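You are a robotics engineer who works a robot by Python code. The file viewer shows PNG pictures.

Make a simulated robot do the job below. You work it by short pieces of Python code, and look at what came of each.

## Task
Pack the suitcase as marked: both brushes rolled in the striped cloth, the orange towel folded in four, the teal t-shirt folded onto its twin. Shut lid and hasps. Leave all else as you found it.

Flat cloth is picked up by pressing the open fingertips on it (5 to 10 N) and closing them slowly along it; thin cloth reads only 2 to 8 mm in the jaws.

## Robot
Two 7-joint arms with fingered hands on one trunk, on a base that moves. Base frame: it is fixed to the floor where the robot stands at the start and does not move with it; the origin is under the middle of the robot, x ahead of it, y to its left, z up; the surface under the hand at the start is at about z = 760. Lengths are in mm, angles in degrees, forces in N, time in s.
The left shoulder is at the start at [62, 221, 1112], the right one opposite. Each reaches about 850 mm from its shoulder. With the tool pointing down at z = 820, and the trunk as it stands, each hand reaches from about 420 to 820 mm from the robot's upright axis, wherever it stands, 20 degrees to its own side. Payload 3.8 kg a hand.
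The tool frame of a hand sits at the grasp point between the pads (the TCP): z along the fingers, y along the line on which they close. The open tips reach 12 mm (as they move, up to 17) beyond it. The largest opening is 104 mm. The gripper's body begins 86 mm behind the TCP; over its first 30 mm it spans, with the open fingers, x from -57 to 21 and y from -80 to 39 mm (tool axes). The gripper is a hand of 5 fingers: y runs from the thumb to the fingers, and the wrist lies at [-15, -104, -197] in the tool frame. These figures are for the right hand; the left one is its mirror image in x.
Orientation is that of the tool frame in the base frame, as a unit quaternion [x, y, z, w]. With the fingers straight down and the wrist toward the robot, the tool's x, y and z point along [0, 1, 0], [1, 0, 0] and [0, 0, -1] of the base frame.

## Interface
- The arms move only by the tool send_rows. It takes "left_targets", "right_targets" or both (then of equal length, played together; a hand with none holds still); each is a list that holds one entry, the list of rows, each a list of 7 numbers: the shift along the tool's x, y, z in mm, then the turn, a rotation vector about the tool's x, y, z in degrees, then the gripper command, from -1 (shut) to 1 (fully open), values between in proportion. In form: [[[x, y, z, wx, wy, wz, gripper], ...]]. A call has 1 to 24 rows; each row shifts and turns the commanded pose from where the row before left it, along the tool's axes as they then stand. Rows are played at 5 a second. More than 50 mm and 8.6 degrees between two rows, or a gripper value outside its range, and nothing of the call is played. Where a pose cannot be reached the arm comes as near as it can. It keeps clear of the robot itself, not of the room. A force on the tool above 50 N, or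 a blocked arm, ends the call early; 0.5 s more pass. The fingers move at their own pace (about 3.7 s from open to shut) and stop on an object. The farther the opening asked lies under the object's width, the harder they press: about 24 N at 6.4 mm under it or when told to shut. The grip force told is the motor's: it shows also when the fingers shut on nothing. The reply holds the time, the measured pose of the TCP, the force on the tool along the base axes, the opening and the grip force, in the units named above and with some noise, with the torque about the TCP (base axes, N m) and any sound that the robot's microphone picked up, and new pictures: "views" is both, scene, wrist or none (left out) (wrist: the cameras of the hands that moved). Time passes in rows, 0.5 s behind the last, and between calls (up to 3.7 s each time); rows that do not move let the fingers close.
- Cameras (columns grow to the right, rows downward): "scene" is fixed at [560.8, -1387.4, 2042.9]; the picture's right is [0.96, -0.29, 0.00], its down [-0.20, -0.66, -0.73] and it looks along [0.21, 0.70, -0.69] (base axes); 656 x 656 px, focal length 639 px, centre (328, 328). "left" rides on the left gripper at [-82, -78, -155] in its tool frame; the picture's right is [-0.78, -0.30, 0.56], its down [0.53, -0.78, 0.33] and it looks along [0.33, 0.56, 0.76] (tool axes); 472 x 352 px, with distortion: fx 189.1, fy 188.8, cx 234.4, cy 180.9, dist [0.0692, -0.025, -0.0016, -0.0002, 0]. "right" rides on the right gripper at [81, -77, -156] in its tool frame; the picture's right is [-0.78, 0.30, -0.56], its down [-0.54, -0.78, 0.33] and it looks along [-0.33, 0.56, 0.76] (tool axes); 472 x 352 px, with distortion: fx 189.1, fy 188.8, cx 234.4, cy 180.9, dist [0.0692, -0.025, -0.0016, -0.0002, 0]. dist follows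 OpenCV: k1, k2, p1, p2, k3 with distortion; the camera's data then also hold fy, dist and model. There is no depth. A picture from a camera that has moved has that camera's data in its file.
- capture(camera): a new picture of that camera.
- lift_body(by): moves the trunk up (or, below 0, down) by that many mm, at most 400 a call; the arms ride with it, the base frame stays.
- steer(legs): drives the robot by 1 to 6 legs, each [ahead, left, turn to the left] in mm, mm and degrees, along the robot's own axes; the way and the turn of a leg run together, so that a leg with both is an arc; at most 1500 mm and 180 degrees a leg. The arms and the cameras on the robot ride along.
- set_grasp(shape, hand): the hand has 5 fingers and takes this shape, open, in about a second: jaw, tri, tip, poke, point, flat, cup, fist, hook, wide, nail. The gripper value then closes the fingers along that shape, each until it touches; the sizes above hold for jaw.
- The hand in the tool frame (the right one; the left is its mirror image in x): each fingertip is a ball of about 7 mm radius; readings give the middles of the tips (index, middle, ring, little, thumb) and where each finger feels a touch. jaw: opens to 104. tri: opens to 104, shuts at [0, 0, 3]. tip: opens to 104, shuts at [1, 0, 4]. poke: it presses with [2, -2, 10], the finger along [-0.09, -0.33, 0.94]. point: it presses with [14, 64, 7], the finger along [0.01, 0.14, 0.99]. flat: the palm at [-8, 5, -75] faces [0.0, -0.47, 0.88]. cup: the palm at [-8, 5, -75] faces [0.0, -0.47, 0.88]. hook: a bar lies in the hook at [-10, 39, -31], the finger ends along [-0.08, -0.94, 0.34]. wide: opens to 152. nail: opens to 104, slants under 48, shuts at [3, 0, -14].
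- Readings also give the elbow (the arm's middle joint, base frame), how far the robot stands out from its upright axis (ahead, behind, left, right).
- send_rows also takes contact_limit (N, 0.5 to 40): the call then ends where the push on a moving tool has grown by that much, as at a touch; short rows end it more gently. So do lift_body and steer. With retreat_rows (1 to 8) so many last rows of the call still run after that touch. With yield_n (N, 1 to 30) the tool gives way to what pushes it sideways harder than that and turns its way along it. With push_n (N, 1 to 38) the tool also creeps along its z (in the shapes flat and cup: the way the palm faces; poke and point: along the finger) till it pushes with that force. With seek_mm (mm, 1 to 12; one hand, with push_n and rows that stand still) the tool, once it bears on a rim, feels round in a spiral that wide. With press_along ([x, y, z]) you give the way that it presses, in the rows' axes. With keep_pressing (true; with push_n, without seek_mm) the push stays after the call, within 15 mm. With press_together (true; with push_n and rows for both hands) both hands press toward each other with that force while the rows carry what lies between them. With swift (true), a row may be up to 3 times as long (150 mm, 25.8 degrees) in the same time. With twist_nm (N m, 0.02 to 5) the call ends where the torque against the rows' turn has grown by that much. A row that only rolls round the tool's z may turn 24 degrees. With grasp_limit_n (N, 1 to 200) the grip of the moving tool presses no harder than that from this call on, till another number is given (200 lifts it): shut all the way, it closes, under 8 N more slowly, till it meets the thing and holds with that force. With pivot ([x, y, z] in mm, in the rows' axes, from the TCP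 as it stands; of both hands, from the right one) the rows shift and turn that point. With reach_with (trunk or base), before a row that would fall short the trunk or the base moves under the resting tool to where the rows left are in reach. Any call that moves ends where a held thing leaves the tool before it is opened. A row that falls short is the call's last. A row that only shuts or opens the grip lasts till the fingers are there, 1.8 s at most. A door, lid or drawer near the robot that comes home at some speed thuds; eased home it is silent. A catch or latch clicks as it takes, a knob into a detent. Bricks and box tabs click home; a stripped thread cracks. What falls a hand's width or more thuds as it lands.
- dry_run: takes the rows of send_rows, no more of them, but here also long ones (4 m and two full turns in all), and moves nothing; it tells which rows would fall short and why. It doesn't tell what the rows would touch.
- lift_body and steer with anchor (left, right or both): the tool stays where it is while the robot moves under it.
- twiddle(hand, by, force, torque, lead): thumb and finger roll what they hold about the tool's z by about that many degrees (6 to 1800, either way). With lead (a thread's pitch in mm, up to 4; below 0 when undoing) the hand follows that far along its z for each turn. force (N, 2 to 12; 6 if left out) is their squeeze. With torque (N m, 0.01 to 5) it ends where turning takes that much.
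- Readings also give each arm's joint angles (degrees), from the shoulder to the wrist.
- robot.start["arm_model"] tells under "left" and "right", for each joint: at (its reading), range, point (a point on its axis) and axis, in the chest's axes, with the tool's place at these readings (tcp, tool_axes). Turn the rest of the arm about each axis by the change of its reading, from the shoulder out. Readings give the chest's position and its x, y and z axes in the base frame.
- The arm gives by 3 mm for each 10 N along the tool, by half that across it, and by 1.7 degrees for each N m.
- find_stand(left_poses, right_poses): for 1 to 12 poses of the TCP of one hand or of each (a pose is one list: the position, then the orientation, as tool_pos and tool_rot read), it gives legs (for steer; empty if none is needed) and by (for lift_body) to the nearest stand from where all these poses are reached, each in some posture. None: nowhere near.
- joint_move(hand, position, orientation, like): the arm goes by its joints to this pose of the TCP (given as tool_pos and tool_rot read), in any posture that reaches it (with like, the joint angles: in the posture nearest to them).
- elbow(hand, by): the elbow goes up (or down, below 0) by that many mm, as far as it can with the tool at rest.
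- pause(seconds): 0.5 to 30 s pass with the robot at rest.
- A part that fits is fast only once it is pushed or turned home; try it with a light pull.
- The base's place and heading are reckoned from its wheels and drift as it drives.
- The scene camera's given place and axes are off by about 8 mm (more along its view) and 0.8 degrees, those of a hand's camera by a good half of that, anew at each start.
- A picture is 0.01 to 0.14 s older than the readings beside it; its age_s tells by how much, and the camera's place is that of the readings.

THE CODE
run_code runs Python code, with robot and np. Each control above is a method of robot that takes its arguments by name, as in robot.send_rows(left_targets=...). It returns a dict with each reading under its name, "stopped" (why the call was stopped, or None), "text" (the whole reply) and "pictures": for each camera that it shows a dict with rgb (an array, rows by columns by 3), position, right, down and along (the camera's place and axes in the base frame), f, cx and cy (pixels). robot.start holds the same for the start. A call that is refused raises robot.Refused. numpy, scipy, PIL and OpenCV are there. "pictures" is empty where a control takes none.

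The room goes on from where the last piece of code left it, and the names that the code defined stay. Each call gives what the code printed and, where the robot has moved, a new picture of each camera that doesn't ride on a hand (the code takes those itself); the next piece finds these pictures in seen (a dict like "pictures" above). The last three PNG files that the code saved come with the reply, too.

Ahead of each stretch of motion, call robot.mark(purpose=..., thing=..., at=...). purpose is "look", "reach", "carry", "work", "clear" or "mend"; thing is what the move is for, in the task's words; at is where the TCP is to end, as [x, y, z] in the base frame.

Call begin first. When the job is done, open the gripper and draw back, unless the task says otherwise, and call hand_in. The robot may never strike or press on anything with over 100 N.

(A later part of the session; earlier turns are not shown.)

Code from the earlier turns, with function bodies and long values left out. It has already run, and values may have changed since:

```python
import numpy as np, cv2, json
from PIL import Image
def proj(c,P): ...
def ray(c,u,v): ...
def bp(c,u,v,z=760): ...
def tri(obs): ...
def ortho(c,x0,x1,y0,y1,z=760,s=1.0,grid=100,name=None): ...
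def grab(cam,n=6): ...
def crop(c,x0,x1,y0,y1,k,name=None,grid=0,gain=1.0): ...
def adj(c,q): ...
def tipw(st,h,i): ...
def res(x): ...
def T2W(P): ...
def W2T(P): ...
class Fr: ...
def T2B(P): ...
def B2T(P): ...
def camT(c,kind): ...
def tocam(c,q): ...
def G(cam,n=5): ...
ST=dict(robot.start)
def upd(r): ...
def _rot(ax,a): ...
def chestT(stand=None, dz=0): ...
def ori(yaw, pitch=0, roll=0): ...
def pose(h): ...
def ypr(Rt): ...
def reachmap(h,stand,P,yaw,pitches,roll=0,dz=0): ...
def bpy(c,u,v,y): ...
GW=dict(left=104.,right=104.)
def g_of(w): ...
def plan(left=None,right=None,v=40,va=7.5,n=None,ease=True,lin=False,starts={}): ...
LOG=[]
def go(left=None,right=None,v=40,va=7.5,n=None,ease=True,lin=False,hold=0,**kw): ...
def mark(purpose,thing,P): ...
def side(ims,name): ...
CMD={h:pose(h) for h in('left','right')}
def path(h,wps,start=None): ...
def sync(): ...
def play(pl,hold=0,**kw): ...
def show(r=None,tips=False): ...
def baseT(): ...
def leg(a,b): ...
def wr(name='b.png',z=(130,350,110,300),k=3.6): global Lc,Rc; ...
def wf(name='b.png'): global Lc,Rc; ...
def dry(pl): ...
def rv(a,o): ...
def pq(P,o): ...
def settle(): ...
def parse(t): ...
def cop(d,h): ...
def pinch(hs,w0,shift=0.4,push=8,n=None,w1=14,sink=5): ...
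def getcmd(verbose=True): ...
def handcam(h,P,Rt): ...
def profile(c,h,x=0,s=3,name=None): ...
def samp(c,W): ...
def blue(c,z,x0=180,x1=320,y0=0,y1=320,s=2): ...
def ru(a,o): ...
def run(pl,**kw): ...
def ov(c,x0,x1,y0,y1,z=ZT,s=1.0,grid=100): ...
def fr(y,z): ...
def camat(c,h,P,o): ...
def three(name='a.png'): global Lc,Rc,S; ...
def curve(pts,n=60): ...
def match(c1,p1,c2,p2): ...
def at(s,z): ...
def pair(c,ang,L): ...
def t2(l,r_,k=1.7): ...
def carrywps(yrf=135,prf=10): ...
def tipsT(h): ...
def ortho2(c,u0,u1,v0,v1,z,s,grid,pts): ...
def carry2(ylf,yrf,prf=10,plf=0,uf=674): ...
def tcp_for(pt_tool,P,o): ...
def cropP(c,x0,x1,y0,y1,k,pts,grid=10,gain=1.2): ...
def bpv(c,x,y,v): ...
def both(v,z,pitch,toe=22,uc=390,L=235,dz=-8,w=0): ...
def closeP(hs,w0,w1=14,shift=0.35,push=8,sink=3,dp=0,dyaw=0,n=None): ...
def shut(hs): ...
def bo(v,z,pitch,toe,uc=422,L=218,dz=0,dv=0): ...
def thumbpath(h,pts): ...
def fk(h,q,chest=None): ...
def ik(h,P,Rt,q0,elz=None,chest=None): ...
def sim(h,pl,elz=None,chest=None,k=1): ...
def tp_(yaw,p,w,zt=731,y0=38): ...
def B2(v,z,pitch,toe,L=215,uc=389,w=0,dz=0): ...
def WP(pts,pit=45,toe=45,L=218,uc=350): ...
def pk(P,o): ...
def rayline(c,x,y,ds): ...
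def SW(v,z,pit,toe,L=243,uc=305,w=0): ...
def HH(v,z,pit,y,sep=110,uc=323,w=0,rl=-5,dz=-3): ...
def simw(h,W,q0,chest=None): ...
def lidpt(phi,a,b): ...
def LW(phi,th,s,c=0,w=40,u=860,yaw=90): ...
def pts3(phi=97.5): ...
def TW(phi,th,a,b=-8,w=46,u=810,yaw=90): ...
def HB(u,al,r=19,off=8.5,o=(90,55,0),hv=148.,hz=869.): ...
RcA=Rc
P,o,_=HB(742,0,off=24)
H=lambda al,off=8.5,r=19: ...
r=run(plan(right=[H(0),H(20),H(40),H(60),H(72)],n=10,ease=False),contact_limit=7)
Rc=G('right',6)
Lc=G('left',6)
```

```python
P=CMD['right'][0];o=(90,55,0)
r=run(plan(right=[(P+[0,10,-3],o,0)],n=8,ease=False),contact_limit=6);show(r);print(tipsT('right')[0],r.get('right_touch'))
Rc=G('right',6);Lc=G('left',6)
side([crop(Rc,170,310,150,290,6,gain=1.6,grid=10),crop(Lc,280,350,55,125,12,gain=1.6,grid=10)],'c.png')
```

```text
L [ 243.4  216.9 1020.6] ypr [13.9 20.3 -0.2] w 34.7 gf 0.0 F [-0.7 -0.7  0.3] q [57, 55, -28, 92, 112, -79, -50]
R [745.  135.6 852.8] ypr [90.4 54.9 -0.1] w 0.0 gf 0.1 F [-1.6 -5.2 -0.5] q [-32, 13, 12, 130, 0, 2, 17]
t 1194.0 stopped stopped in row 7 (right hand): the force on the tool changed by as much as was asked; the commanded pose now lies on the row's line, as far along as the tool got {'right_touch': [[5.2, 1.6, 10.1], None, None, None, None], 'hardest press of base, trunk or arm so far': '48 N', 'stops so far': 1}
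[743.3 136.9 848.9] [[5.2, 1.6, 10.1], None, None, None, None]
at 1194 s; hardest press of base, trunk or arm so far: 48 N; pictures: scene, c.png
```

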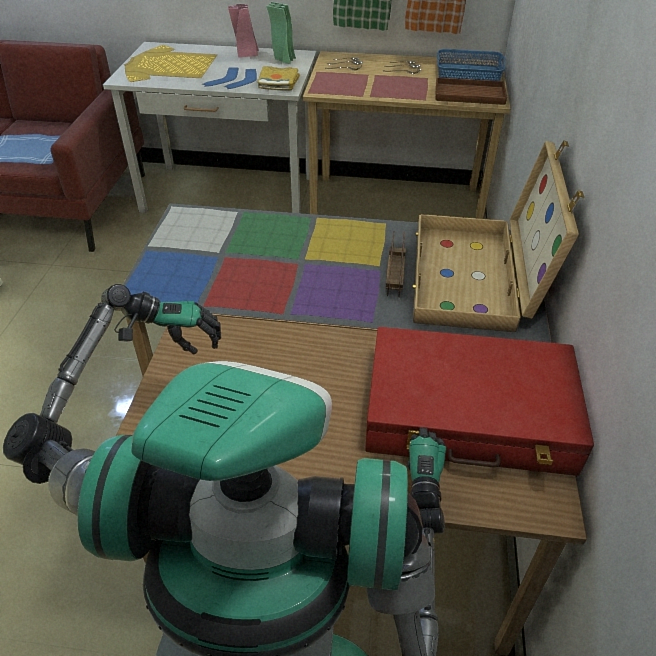

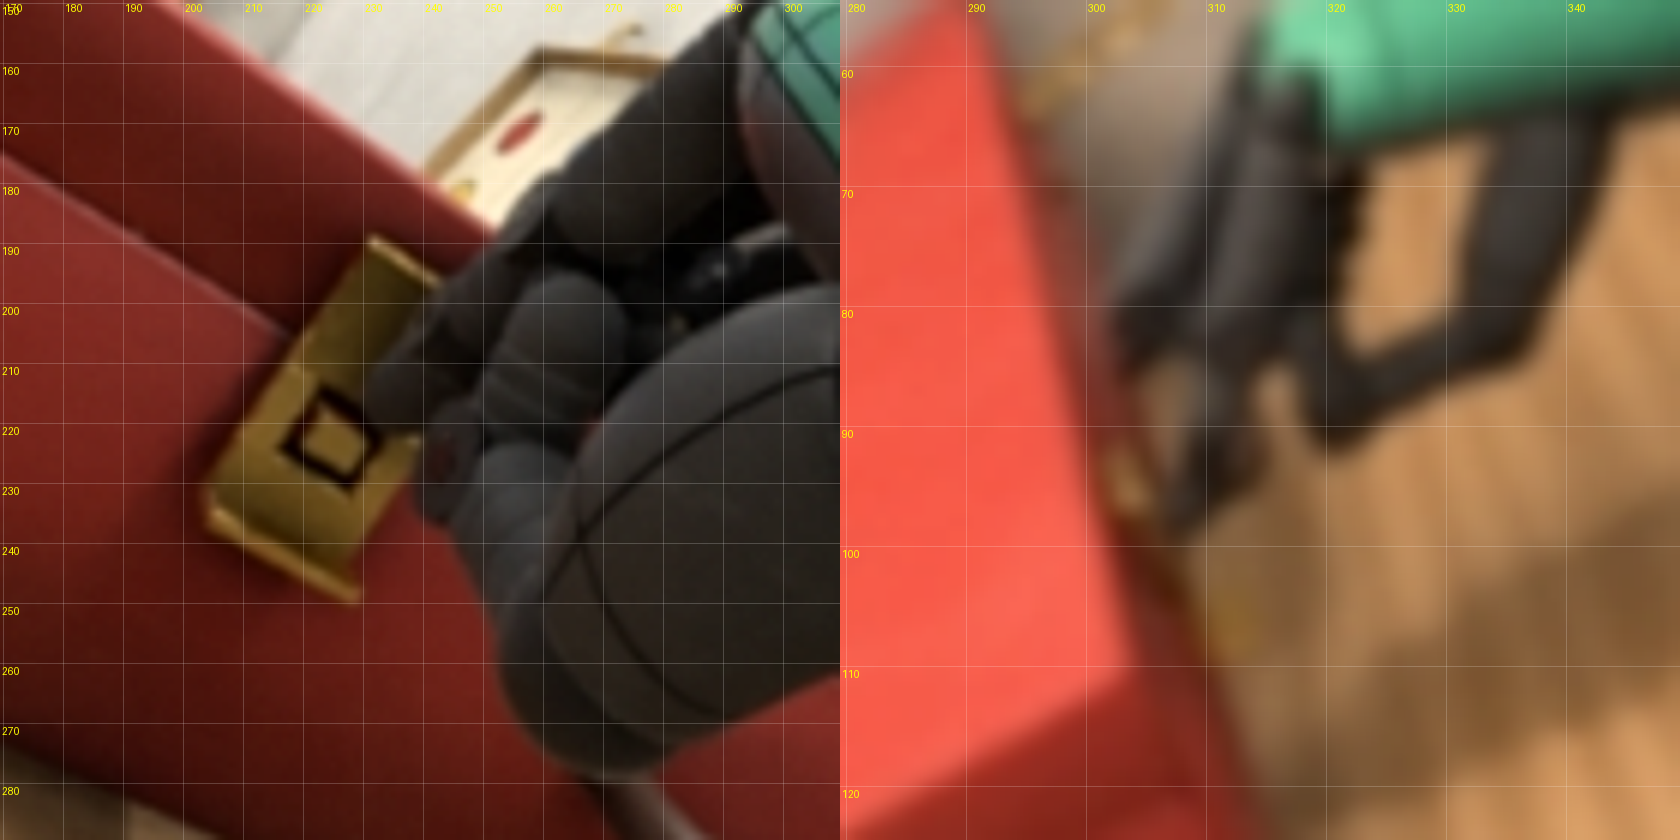

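```python
Rc=G('right',16)
crop(Rc,190,260,180,260,12,'c.png',gain=2.0,grid=10)
def bpu(c,x,y,u):
    a=bpv(c,x,y,100);b=bpv(c,x,y,150);t=(u-a[0])/(b[0]-a[0]);return a+(b-a)*t
for off in ((3,1.5),):
    h=bpv(Rc,231.3-off[0],188.7-off[1],147);print('hingeL',h)
    for nm,p in [('slot top row L',(217.5,210)),('plate bottom L',(203.3,231.5)),('lip L',(203.5,237.5))]:
        print(nm,bpu(Rc,p[0]-off[0],p[1]-off[1],h[0]))
    print('seam',bpv(Rc,200-off[0],195.5-off[1],152),bpv(Rc,170-off[0],175-off[1],152))
print([t.split('\n')[-2:] for t in LOG[-2:]], [l for t in LOG[-3:] for l in t.split('\n') if 'heard' in l])
```

```text
hingeL [729.5 147.  869.5]
slot top row L [729.5 145.3 843.9]
plate bottom L [729.5 144.3 818.5]
lip L [729.5 134.3 816.8]
seam [707.8 152.  846.3] [673.3 152.  848.4]
[['hardest press of base, trunk or arm so far: 48 N', 'stops so far: 1'], ['stops so far: 1', "stopped in row 7 (right hand): the force on the tool changed by as much as was asked; the commanded pose now lies on the row's line, as far along as the tool got"]] []
at 1194 s; hardest press of base, trunk or arm so far: 48 N; pictures: c.png
```

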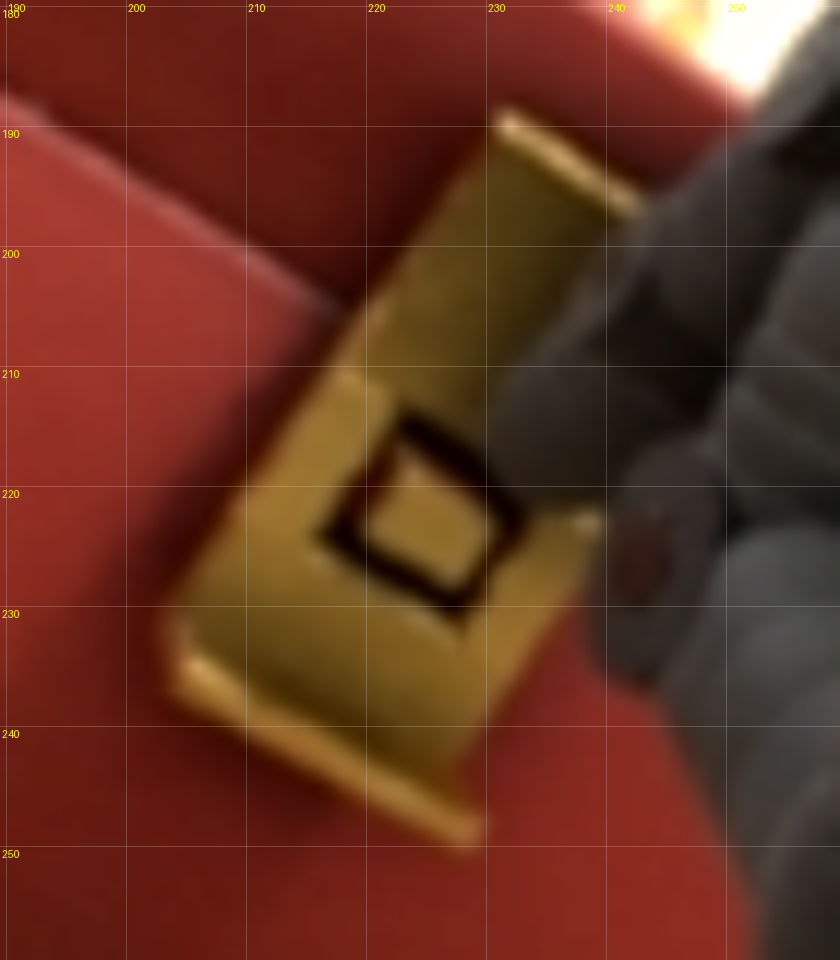

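```python
getcmd();P=CMD['right'][0];Rb=Rc
r=run(plan(right=[(P+[0,5,0],(90,55,0),0)],n=6,ease=False),contact_limit=5.5);show(r);print(tipsT('right')[0],r.get('right_touch'))
Rc=G('right',16)
side([crop(Rb,190,260,180,260,11,gain=2.0,grid=10),crop(Rc,190,260,180,260,11,gain=2.0,grid=10)],'c.png')
```

```text
left cmd [ 243.7  217.7 1019.6] [13.8 20.3 -0.3] tracked [ 243.4  218.2 1019.7] meas [ 243.4  216.9 1020.6]
right cmd [745.4 136.7 853.1] [90. 55.  0.] tracked [745.  135.6 852.8] meas [745.  135.6 852.8]
L [ 243.3  216.7 1020.7] ypr [13.9 20.3 -0.2] w 34.7 gf 0.1 F [-0.7 -0.6  0.3] q [57, 55, -28, 92, 112, -79, -50]
R [744.9 139.4 853.4] ypr [90.  54.8  0. ] w 0.0 gf 0.0 F [-3.3 -8.9 -0.5] q [-31, 13, 12, 130, 0, 1, 17]
t 1195.6 stopped None {'right_touch': [[4.4, 2.0, 10.2], None, None, None, None], 'hardest press of base, trunk or arm so far': '48 N', 'stops so far': 1}
[742.2 139.5 850.5] [[4.4, 2.0, 10.2], None, None, None, None]
at 1196 s; hardest press of base, trunk or arm so far: 48 N; pictures: scene, c.png
```

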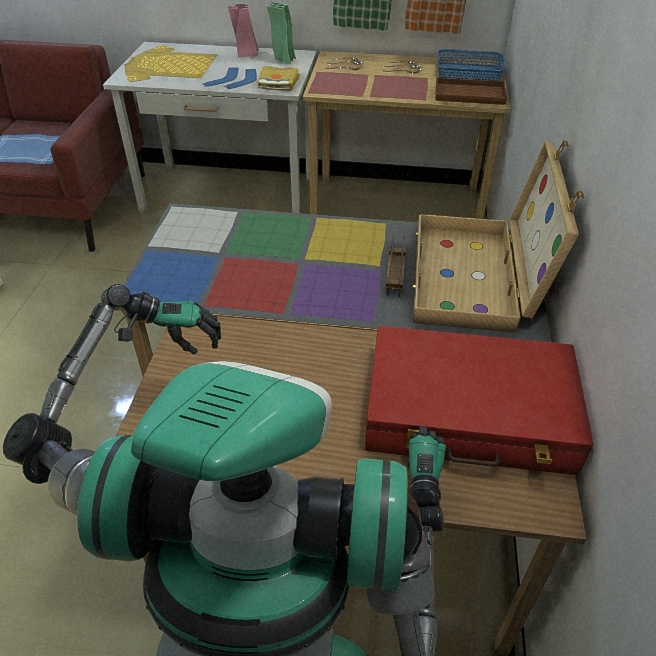

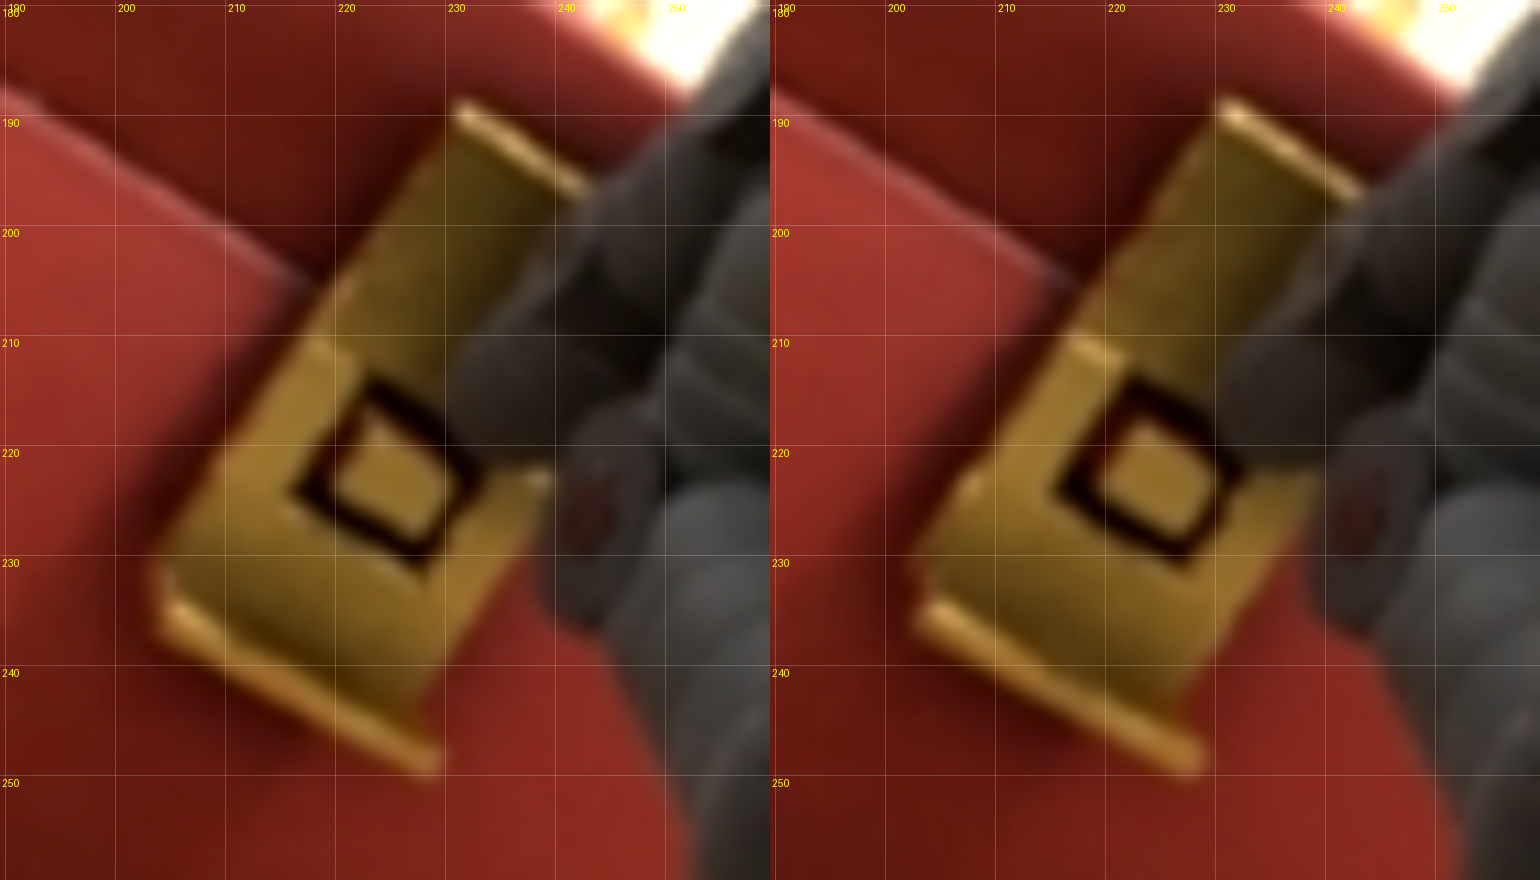

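```python
getcmd(False);o2=(84,55,0)
Pt=HB(1024,0,off=26,o=o2,hv=149,hz=867)[0]
mark('reach','right hasp',Pt)
pl=plan(right=[((750,120,865),(90,55,0),0),((860,115,903),(87,55,0),0),((975,120,905),o2,0)],v=36)
sim('right',pl,k=3);r=run(pl);show(r);print(B2T(ST['right_elbow']))
RcA=G('right',8);S=G('scene',8)
side([crop(RcA,170,340,150,310,5,gain=1.6,grid=10),crop(S,395,435,420,460,18,gain=1.6,grid=10)],'c.png')
```

```text
0 [-35, 13, 13, 132, 1, 2, 18] 0.0 [ 751. -425.  914.]
3 [-40, 22, 27, 133, 9, 1, 26] 0.0 [ 801. -434.  946.]
6 [-44, 32, 38, 122, 15, 8, 34] 0.0 [ 850. -423.  976.]
8 [-44, 38, 41, 114, 17, 11, 37] 0.0 [ 872. -412.  989.]
L [ 243.6  217.6 1020.2] ypr [13.9 20.3 -0.2] w 34.7 gf 0.1 F [-0.7 -0.6  0.3] q [57, 55, -28, 92, 112, -79, -50]
R [974.6 119.5 904.5] ypr [84.  55.  -0.1] w 0.0 gf 0.0 F [-1.2 -0.9 -0.4] q [-44, 37, 41, 115, 17, 11, 36]
t 1198.4 stopped None {'hardest press of base, trunk or arm so far': '48 N', 'stops so far': 1}
[ 871.6 -411.9  990. ]
at 1198 s; hardest press of base, trunk or arm so far: 48 N; pictures: scene, c.png
```

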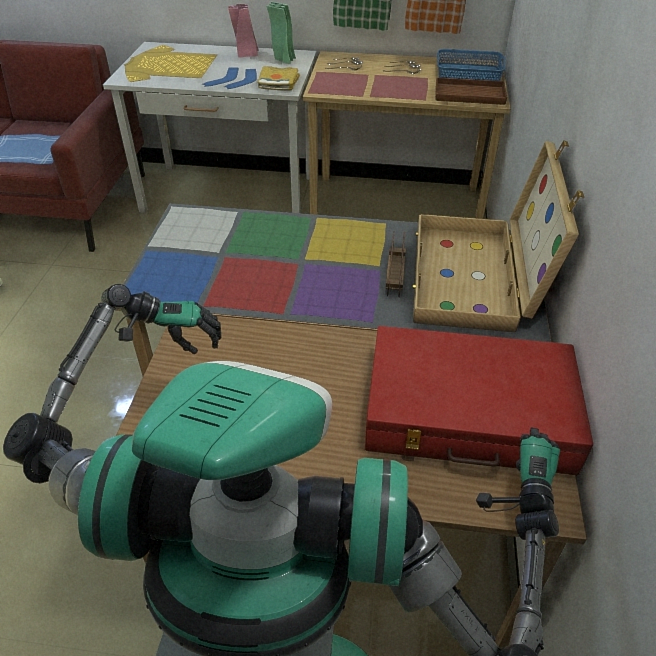

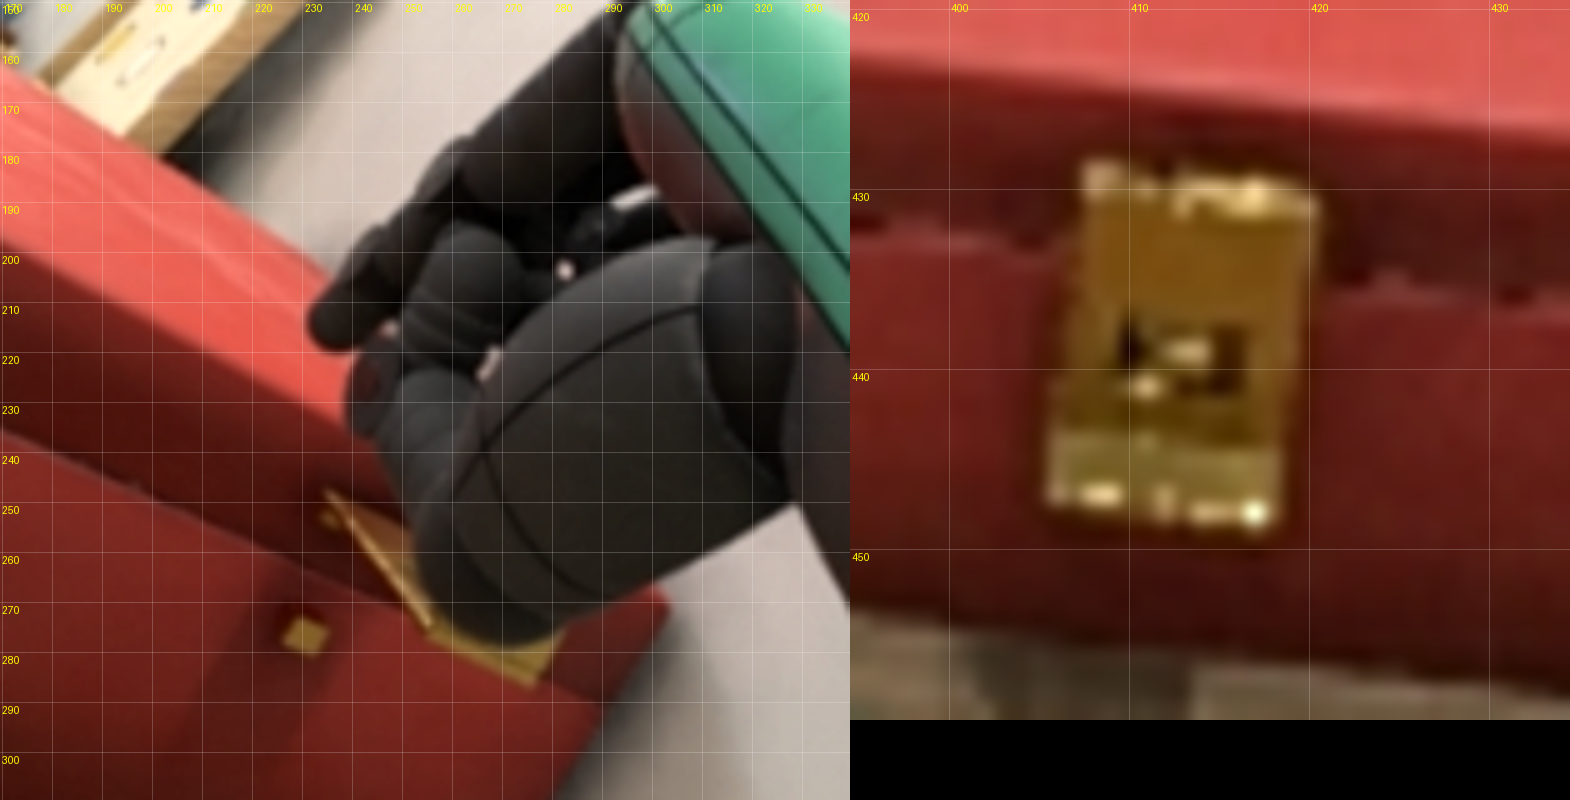

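```python
print(np.round(proj(RcA,tipsT('right')[0]),1))
print('hingeL',bpv(RcA,235-3,248-1.5,150),'plateBL',bpv(RcA,256-3,277-1.5,102),'plateBR',bpv(RcA,277-3,287-1.5,102),'staple',bpv(RcA,230.7-3,277-1.5,146))
r=run(plan(right=[(HB(1021,0,off=24,o=o2,hv=149,hz=867)[0],o2,0)],n=3,ease=False));show(r);print(B2T(ST['right_elbow']),tipsT('right')[0])
Rc=G('right',8);S=G('scene',8)
side([crop(Rc,170,310,170,290,7,gain=1.7,grid=10),crop(S,500,620,410,540,6,gain=1.4,grid=10)],'c.png')
```

```text
[231.1 210.2]
hingeL [1018.3  150.   861.8] plateBL [1024.   102.   861.2] plateBR [1057.1  102.   860.2] staple [1034.1  146.   828.7]
L [ 243.8  217.7 1020.2] ypr [13.9 20.3 -0.2] w 34.7 gf 0.1 F [-0.6 -0.6  0.3] q [57, 55, -28, 92, 112, -79, -50]
R [1023.3  126.7  892.4] ypr [84.2 54.9  0. ] w 0.0 gf 0.1 F [-1.2 -0.7 -0.3] q [-44, 44, 41, 103, 18, 18, 40]
t 1199.4 stopped None {'hardest press of base, trunk or arm so far': '48 N', 'stops so far': 1}
[ 896.3 -391.  1003.2] [1021.3  130.   891.4]
at 1199 s; hardest press of base, trunk or arm so far: 48 N; pictures: scene, c.png
```

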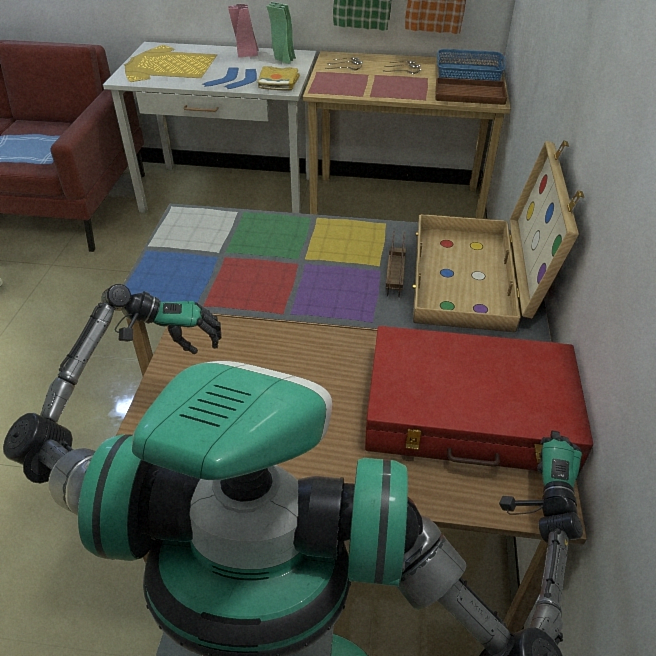

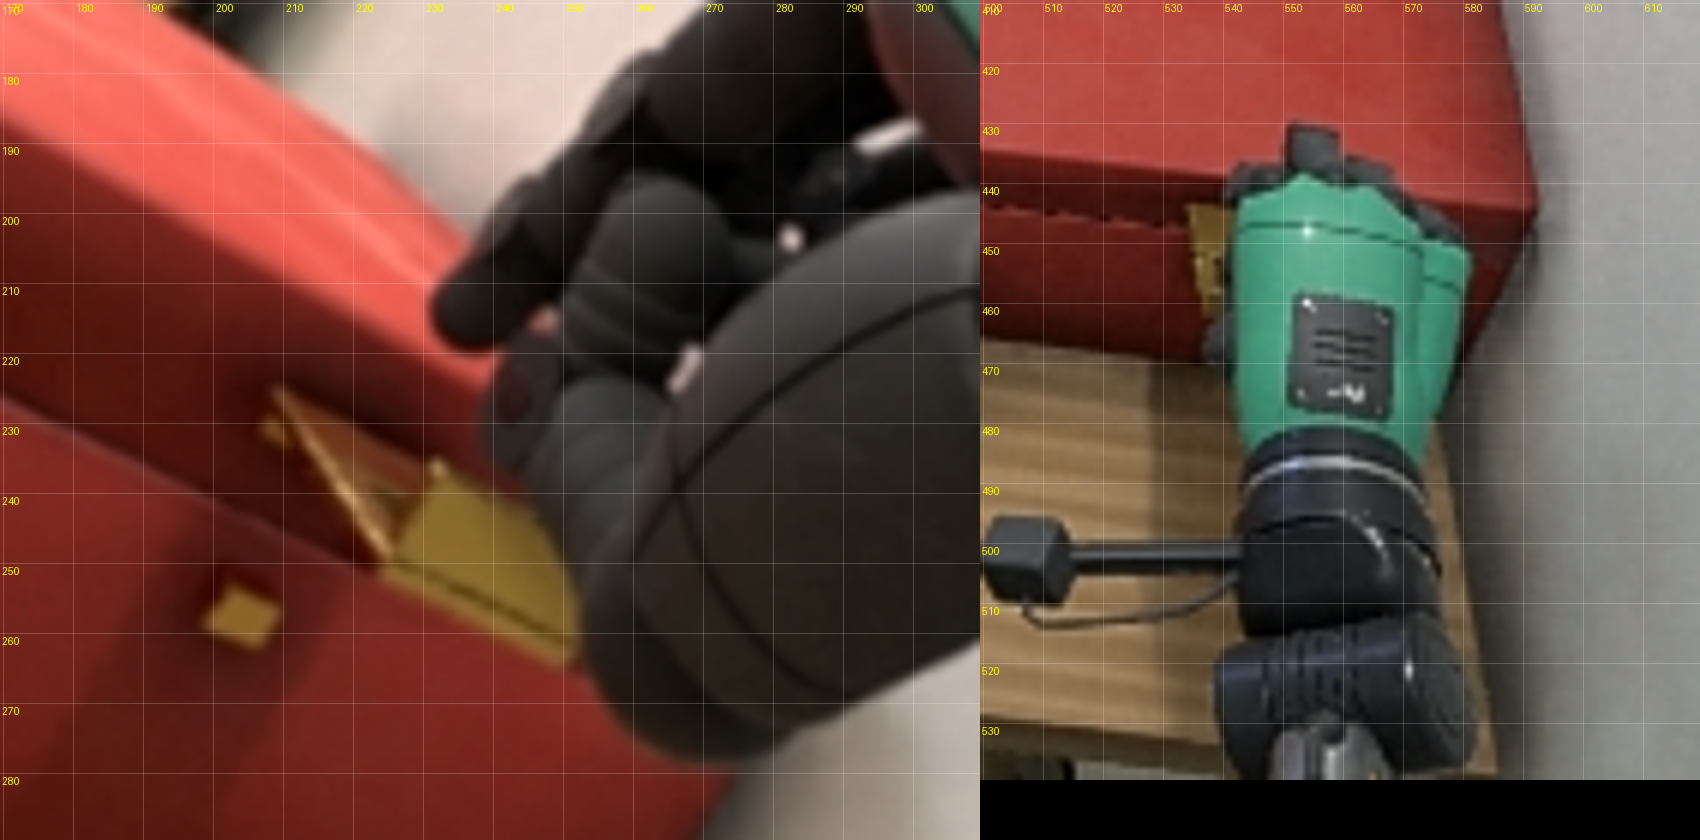

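```python
for off in ((3,1.5),):
  for nm,a,b in [('hingeL',(235,248),(209,225)),('staple',(230.7,277),(204,258)),('plate BL',(255.5,277),(224,252)),('plate BR',(277,287),(250,265))]:
    print(off,nm,tri([(RcA,a[0]-off[0],a[1]-off[1]),(Rc,b[0]-off[0],b[1]-off[1])]))
```

```text
(3, 1.5) hingeL (array([1012.6,  142.2,  864.6]), [0.1770543935186474, 0.17705439351872054])
(3, 1.5) staple (array([1026.5,  136.9,  833.6]), [0.07415261793401003, 0.07415261793377631])
(3, 1.5) plate BL (array([1011. ,   89.8,  866.5]), [0.10704948471518198, 0.10704948471529535])
(3, 1.5) plate BR (array([1035.3,   84.7,  868. ]), [0.3700559776270141, 0.3700559776270965])
at 1199 s; hardest press of base, trunk or arm so far: 48 N; pictures: none, as the robot has not moved
```

```python
H=lambda al,off=8.5,r=19:HB(1027,al,r=r,off=off,hv=147,hz=865,o=o2)
mark('work','right hasp',H(90)[0])
r=run(plan(right=[H(0),H(20),H(40),H(60),H(72)],n=10,ease=False),contact_limit=5.5);show(r);print(tipsT('right')[0],r.get('right_touch'))
Rc=G('right',8)
crop(Rc,170,310,150,290,7,'c.png',gain=1.8,grid=10)
```

```text
L [ 243.6  217.4 1020.3] ypr [13.9 20.3 -0.2] w 34.7 gf 0.1 F [-0.8 -0.6  0.3] q [57, 55, -28, 92, 112, -79, -50]
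R [1029.1  128.4  851.1] ypr [84.1 54.9  0.1] w 0.0 gf 0.1 F [-0.7 -2.2 -0.1] q [-38, 44, 34, 96, 18, 23, 37]
t 1201.9 stopped None {'right_touch': [[4.6, 2.3, 11.7], None, None, None, None], 'hardest press of base, trunk or arm so far': '48 N', 'stops so far': 1}
[1027.9  130.4  848.4] [[4.6, 2.3, 11.7], None, None, None, None]
at 1202 s; hardest press of base, trunk or arm so far: 48 N; pictures: scene, c.png
```

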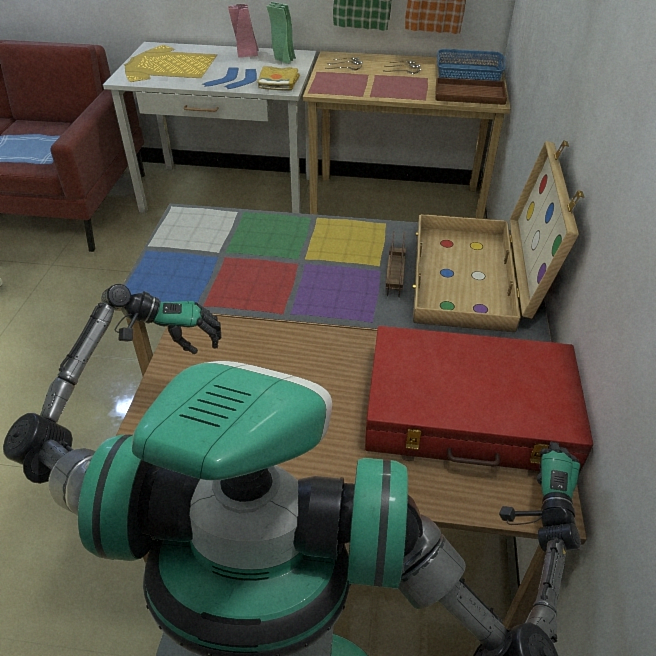

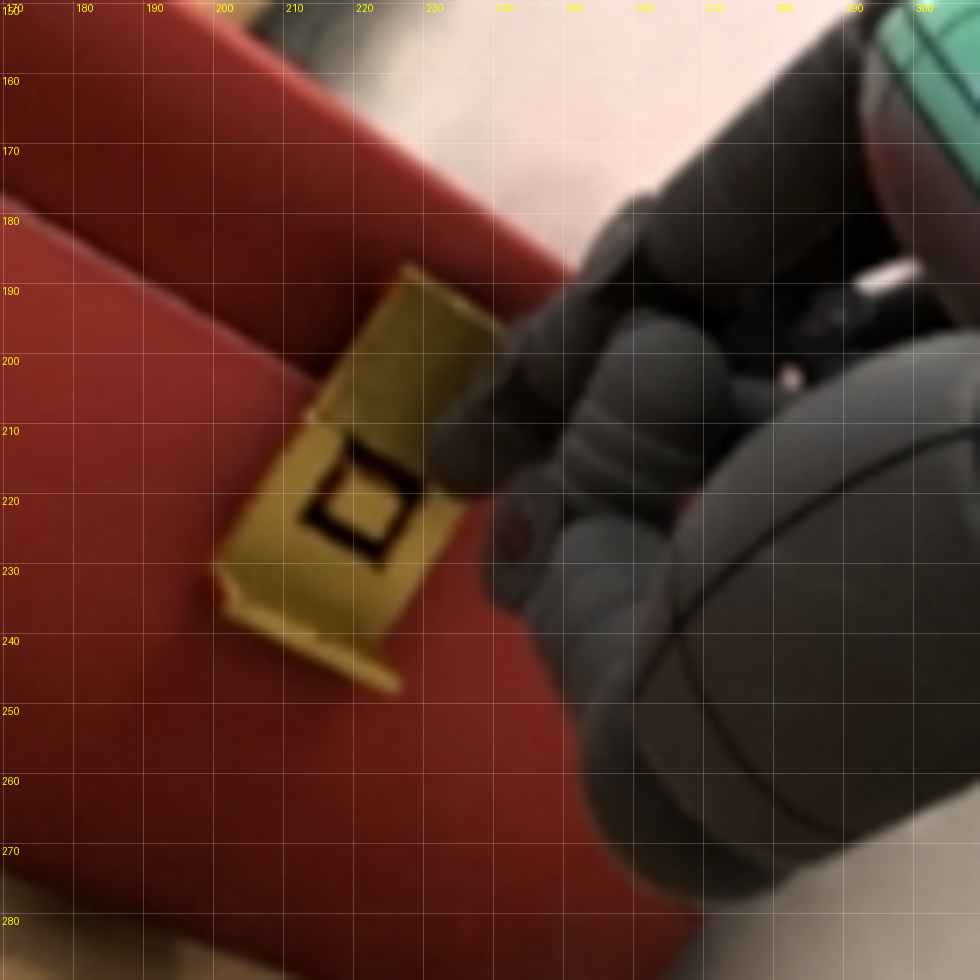

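```python
P=CMD['right'][0];Rb=Rc
r=run(plan(right=[(P+[-1,7,0],o2,0)],n=8,ease=False),contact_limit=4.5);show(r);print(tipsT('right')[0],r.get('right_touch'))
Rc=G('right',16)
side([crop(Rb,185,255,180,260,11,gain=2.0,grid=10),crop(Rc,185,255,180,260,11,gain=2.0,grid=10)],'c.png')
```

```text
L [ 243.6  217.2 1020.4] ypr [13.9 20.3 -0.2] w 34.7 gf 0.0 F [-0.8 -0.6  0.3] q [57, 55, -28, 92, 112, -79, -50]
R [1028.6  130.1  851.2] ypr [84.2 54.8  0.1] w 0.0 gf 0.0 F [-1.  -3.6 -0.5] q [-38, 44, 34, 96, 18, 22, 38]
t 1204.2 stopped stopped in row 6 (right hand): the force on the tool changed by as much as was asked; the commanded pose now lies on the row's line, as far along as the tool got {'right_touch': [[4.5, 1.7, 9.6], None, None, None, None], 'hardest press of base, trunk or arm so far': '48 N', 'stops so far': 1}
[1025.7  132.1  848.5] [[4.5, 1.7, 9.6], None, None, None, None]
at 1204 s; hardest press of base, trunk or arm so far: 48 N; pictures: scene, c.png
```

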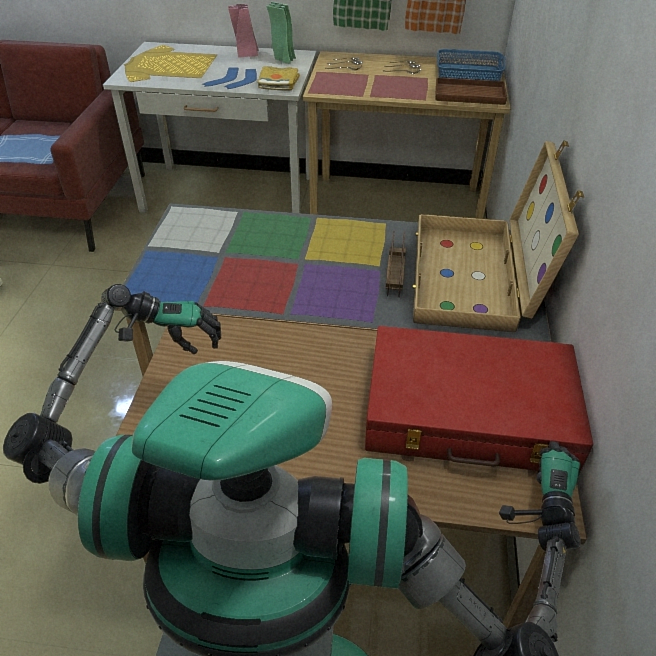

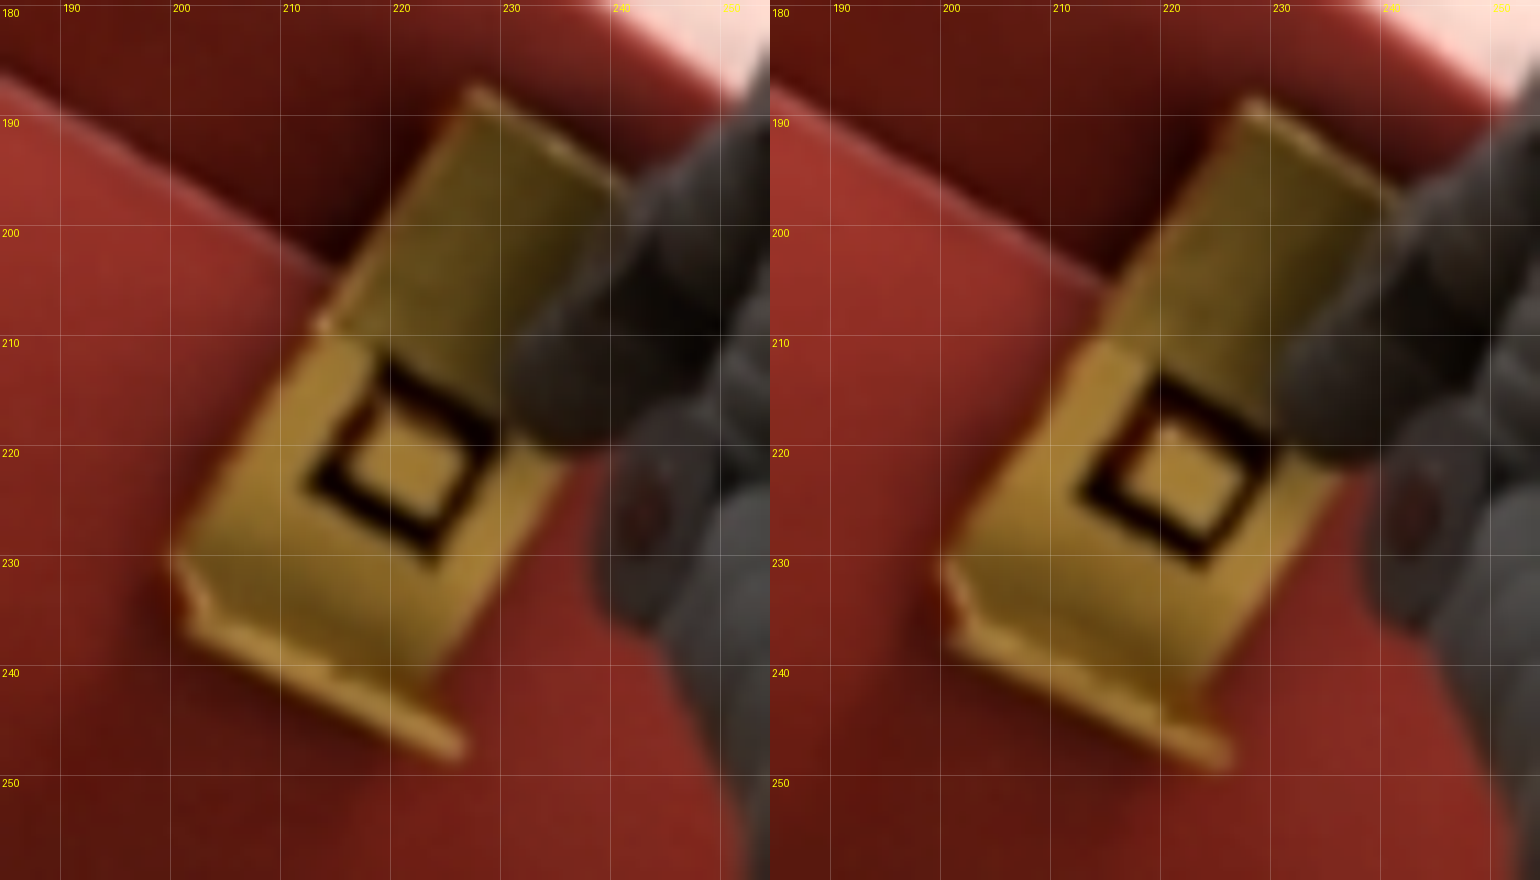

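```python
getcmd(False)
mark('clear','suitcase',(925,70,965))
PL=CMD['left'][0];oL=tuple(ypr(CMD['left'][1]))
pl=plan(right=[((1018,103,868),o2,30),((925,70,965),(80,42,0),104)],left=[(PL,oL,50),(PL,oL,104)],n=9)
print(dry(pl));sim('right',pl,k=2)
r=run(pl);r=upd(robot.set_grasp(shape='jaw',hand='right'));GW['right']=104.;show(r);print(B2T(ST['right_elbow']))
S=G('scene',12);Rc=G('right',8);Lc=G('left',8)
crop(S,350,610,310,490,6,'s.png',gain=1.5)
side([crop(Lc,200,360,30,190,5.5,gain=1.5),crop(Rc,0,472,0,352,2.1,gain=1.4)],'c.png')
```

```text
every row is in reach
0 [-40, 43, 36, 98, 17, 22, 37] 0.0 [ 889. -386.  987.]
2 [-49, 39, 43, 108, 18, 18, 39] 0.0 [ 879. -418. 1006.]
4 [-56, 37, 49, 120, 19, 8, 41] 0.0 [ 872. -442. 1029.]
6 [-63, 35, 56, 131, 21, -2, 43] 0.0 [ 866. -459. 1053.]
8 [-67, 34, 62, 140, 23, -12, 45] 0.0 [ 866. -465. 1068.]
L [ 243.6  217.6 1020.2] ypr [13.9 20.3 -0.2] w 94.5 gf 0.1 F [-0.6 -0.5  0.4] q [57, 55, -28, 92, 112, -79, -50]
R [924.8  69.7 963.9] ypr [80.2 42.   0.1] w 94.9 gf 0.1 F [-1.  -1.  -0.6] q [-67, 34, 62, 140, 23, -11, 45]
t 1207.9 stopped None {'hardest press of base, trunk or arm so far': '48 N', 'stops so far': 1}
[ 865.3 -465.5 1070.1]
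at 1221 s; hardest press of base, trunk or arm so far: 48 N; pictures: scene, s.png, c.png
```

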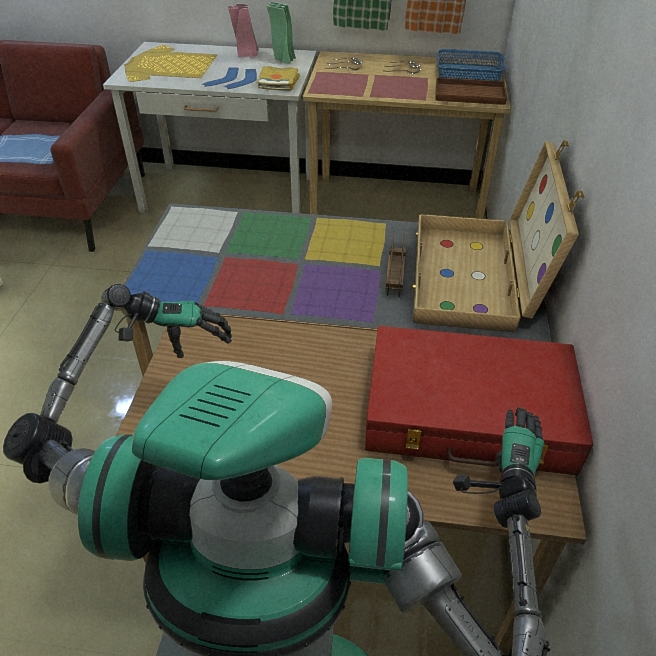

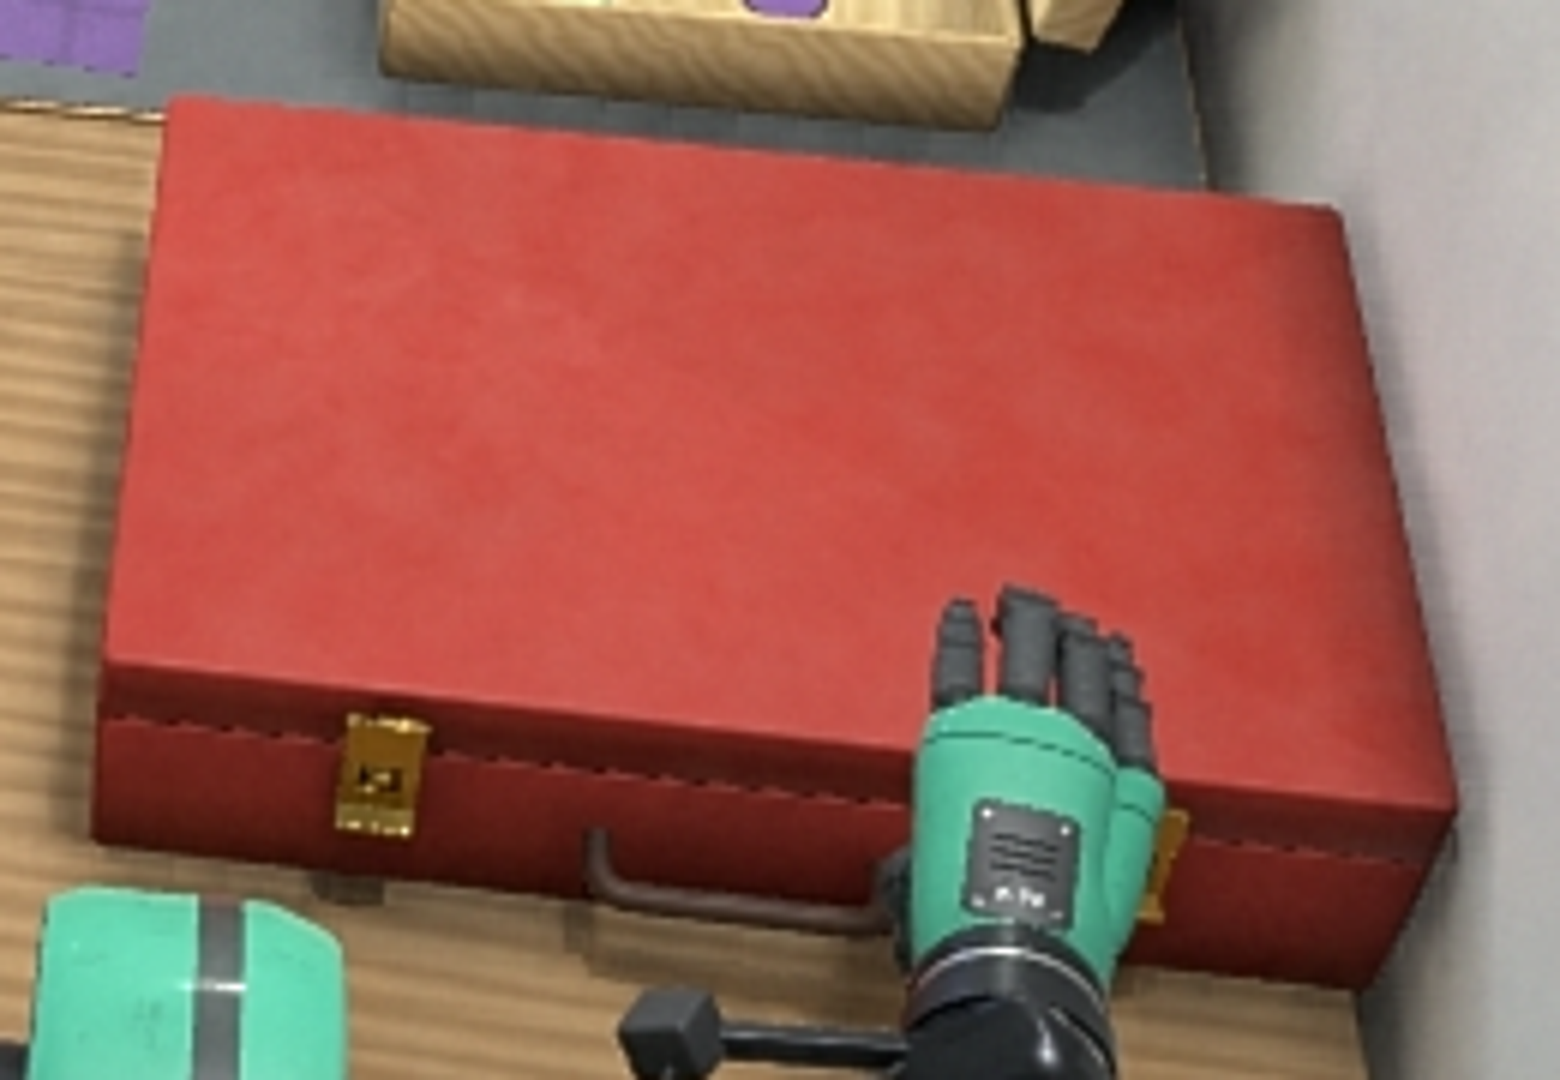

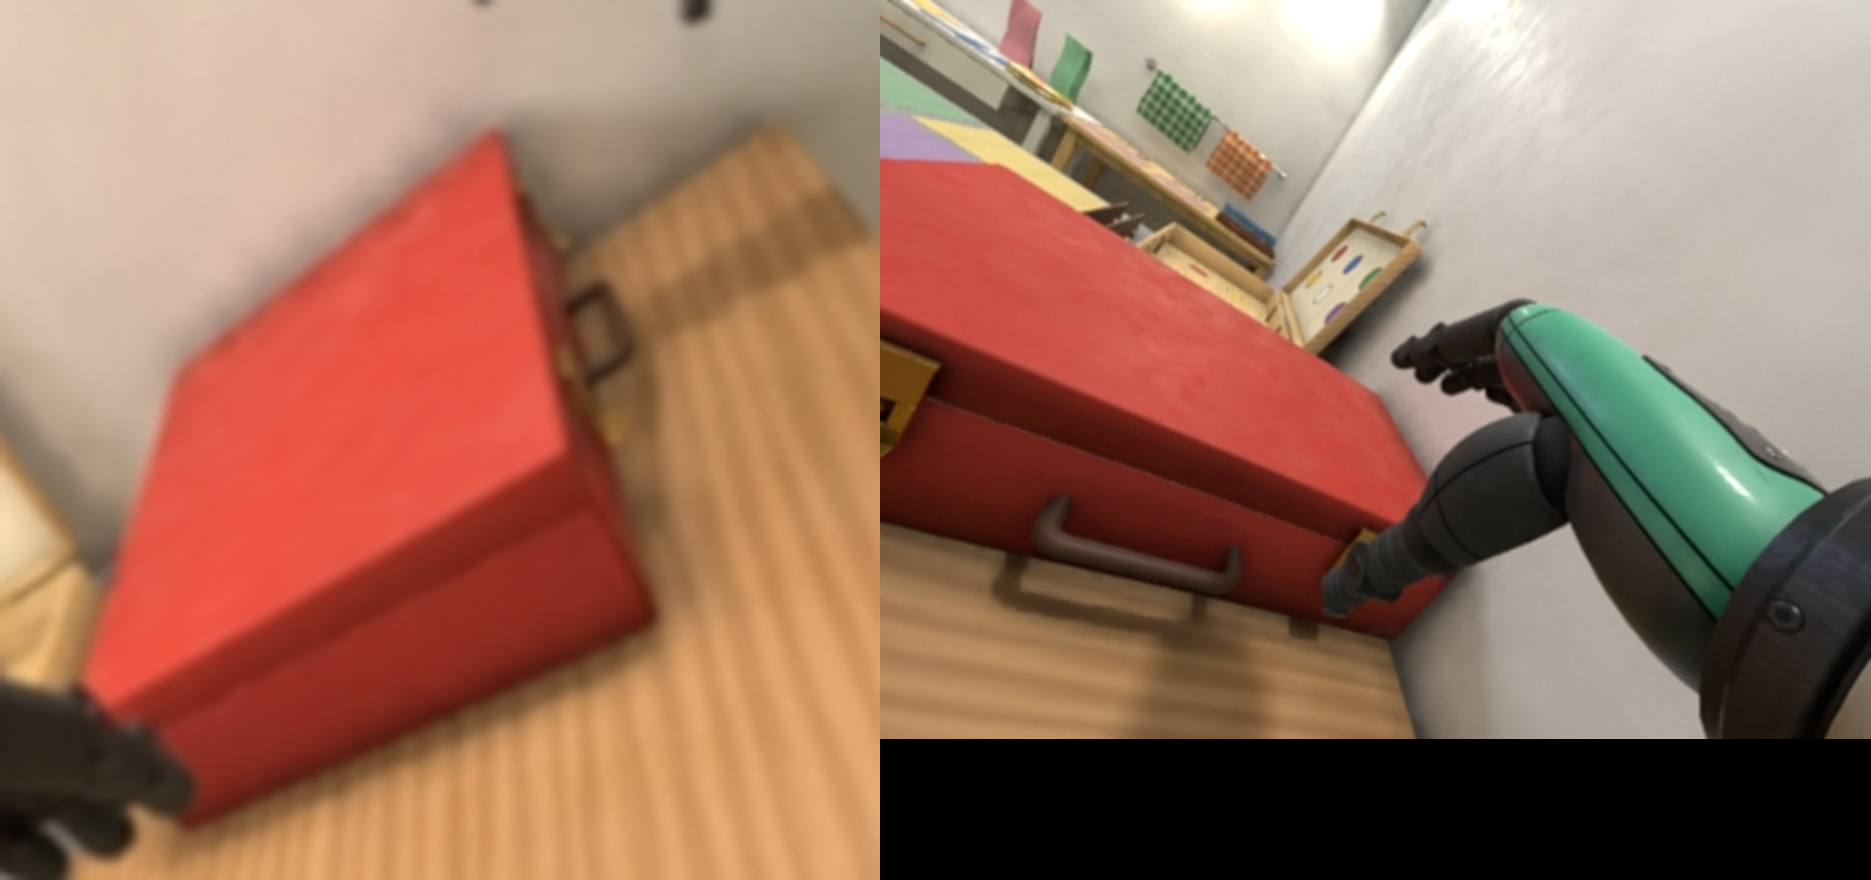

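```python
a=robot.start['pictures']['scene']['rgb'];b=S['rgb']
side([Image.fromarray(a).resize((920,920),Image.BICUBIC),Image.fromarray(b.astype(np.uint8)).resize((920,920),Image.BICUBIC)],'c.png')
print(tipsT('right'))
```

```text
[[ 927.9  113.   998.3]
 [ 942.5  108.5  995.6]
 [ 958.5  103.   996.6]
 [ 972.7   88.7 1008.5]
 [ 917.9   29.4  924.9]]
at 1221 s; hardest press of base, trunk or arm so far: 48 N; pictures: c.png
```

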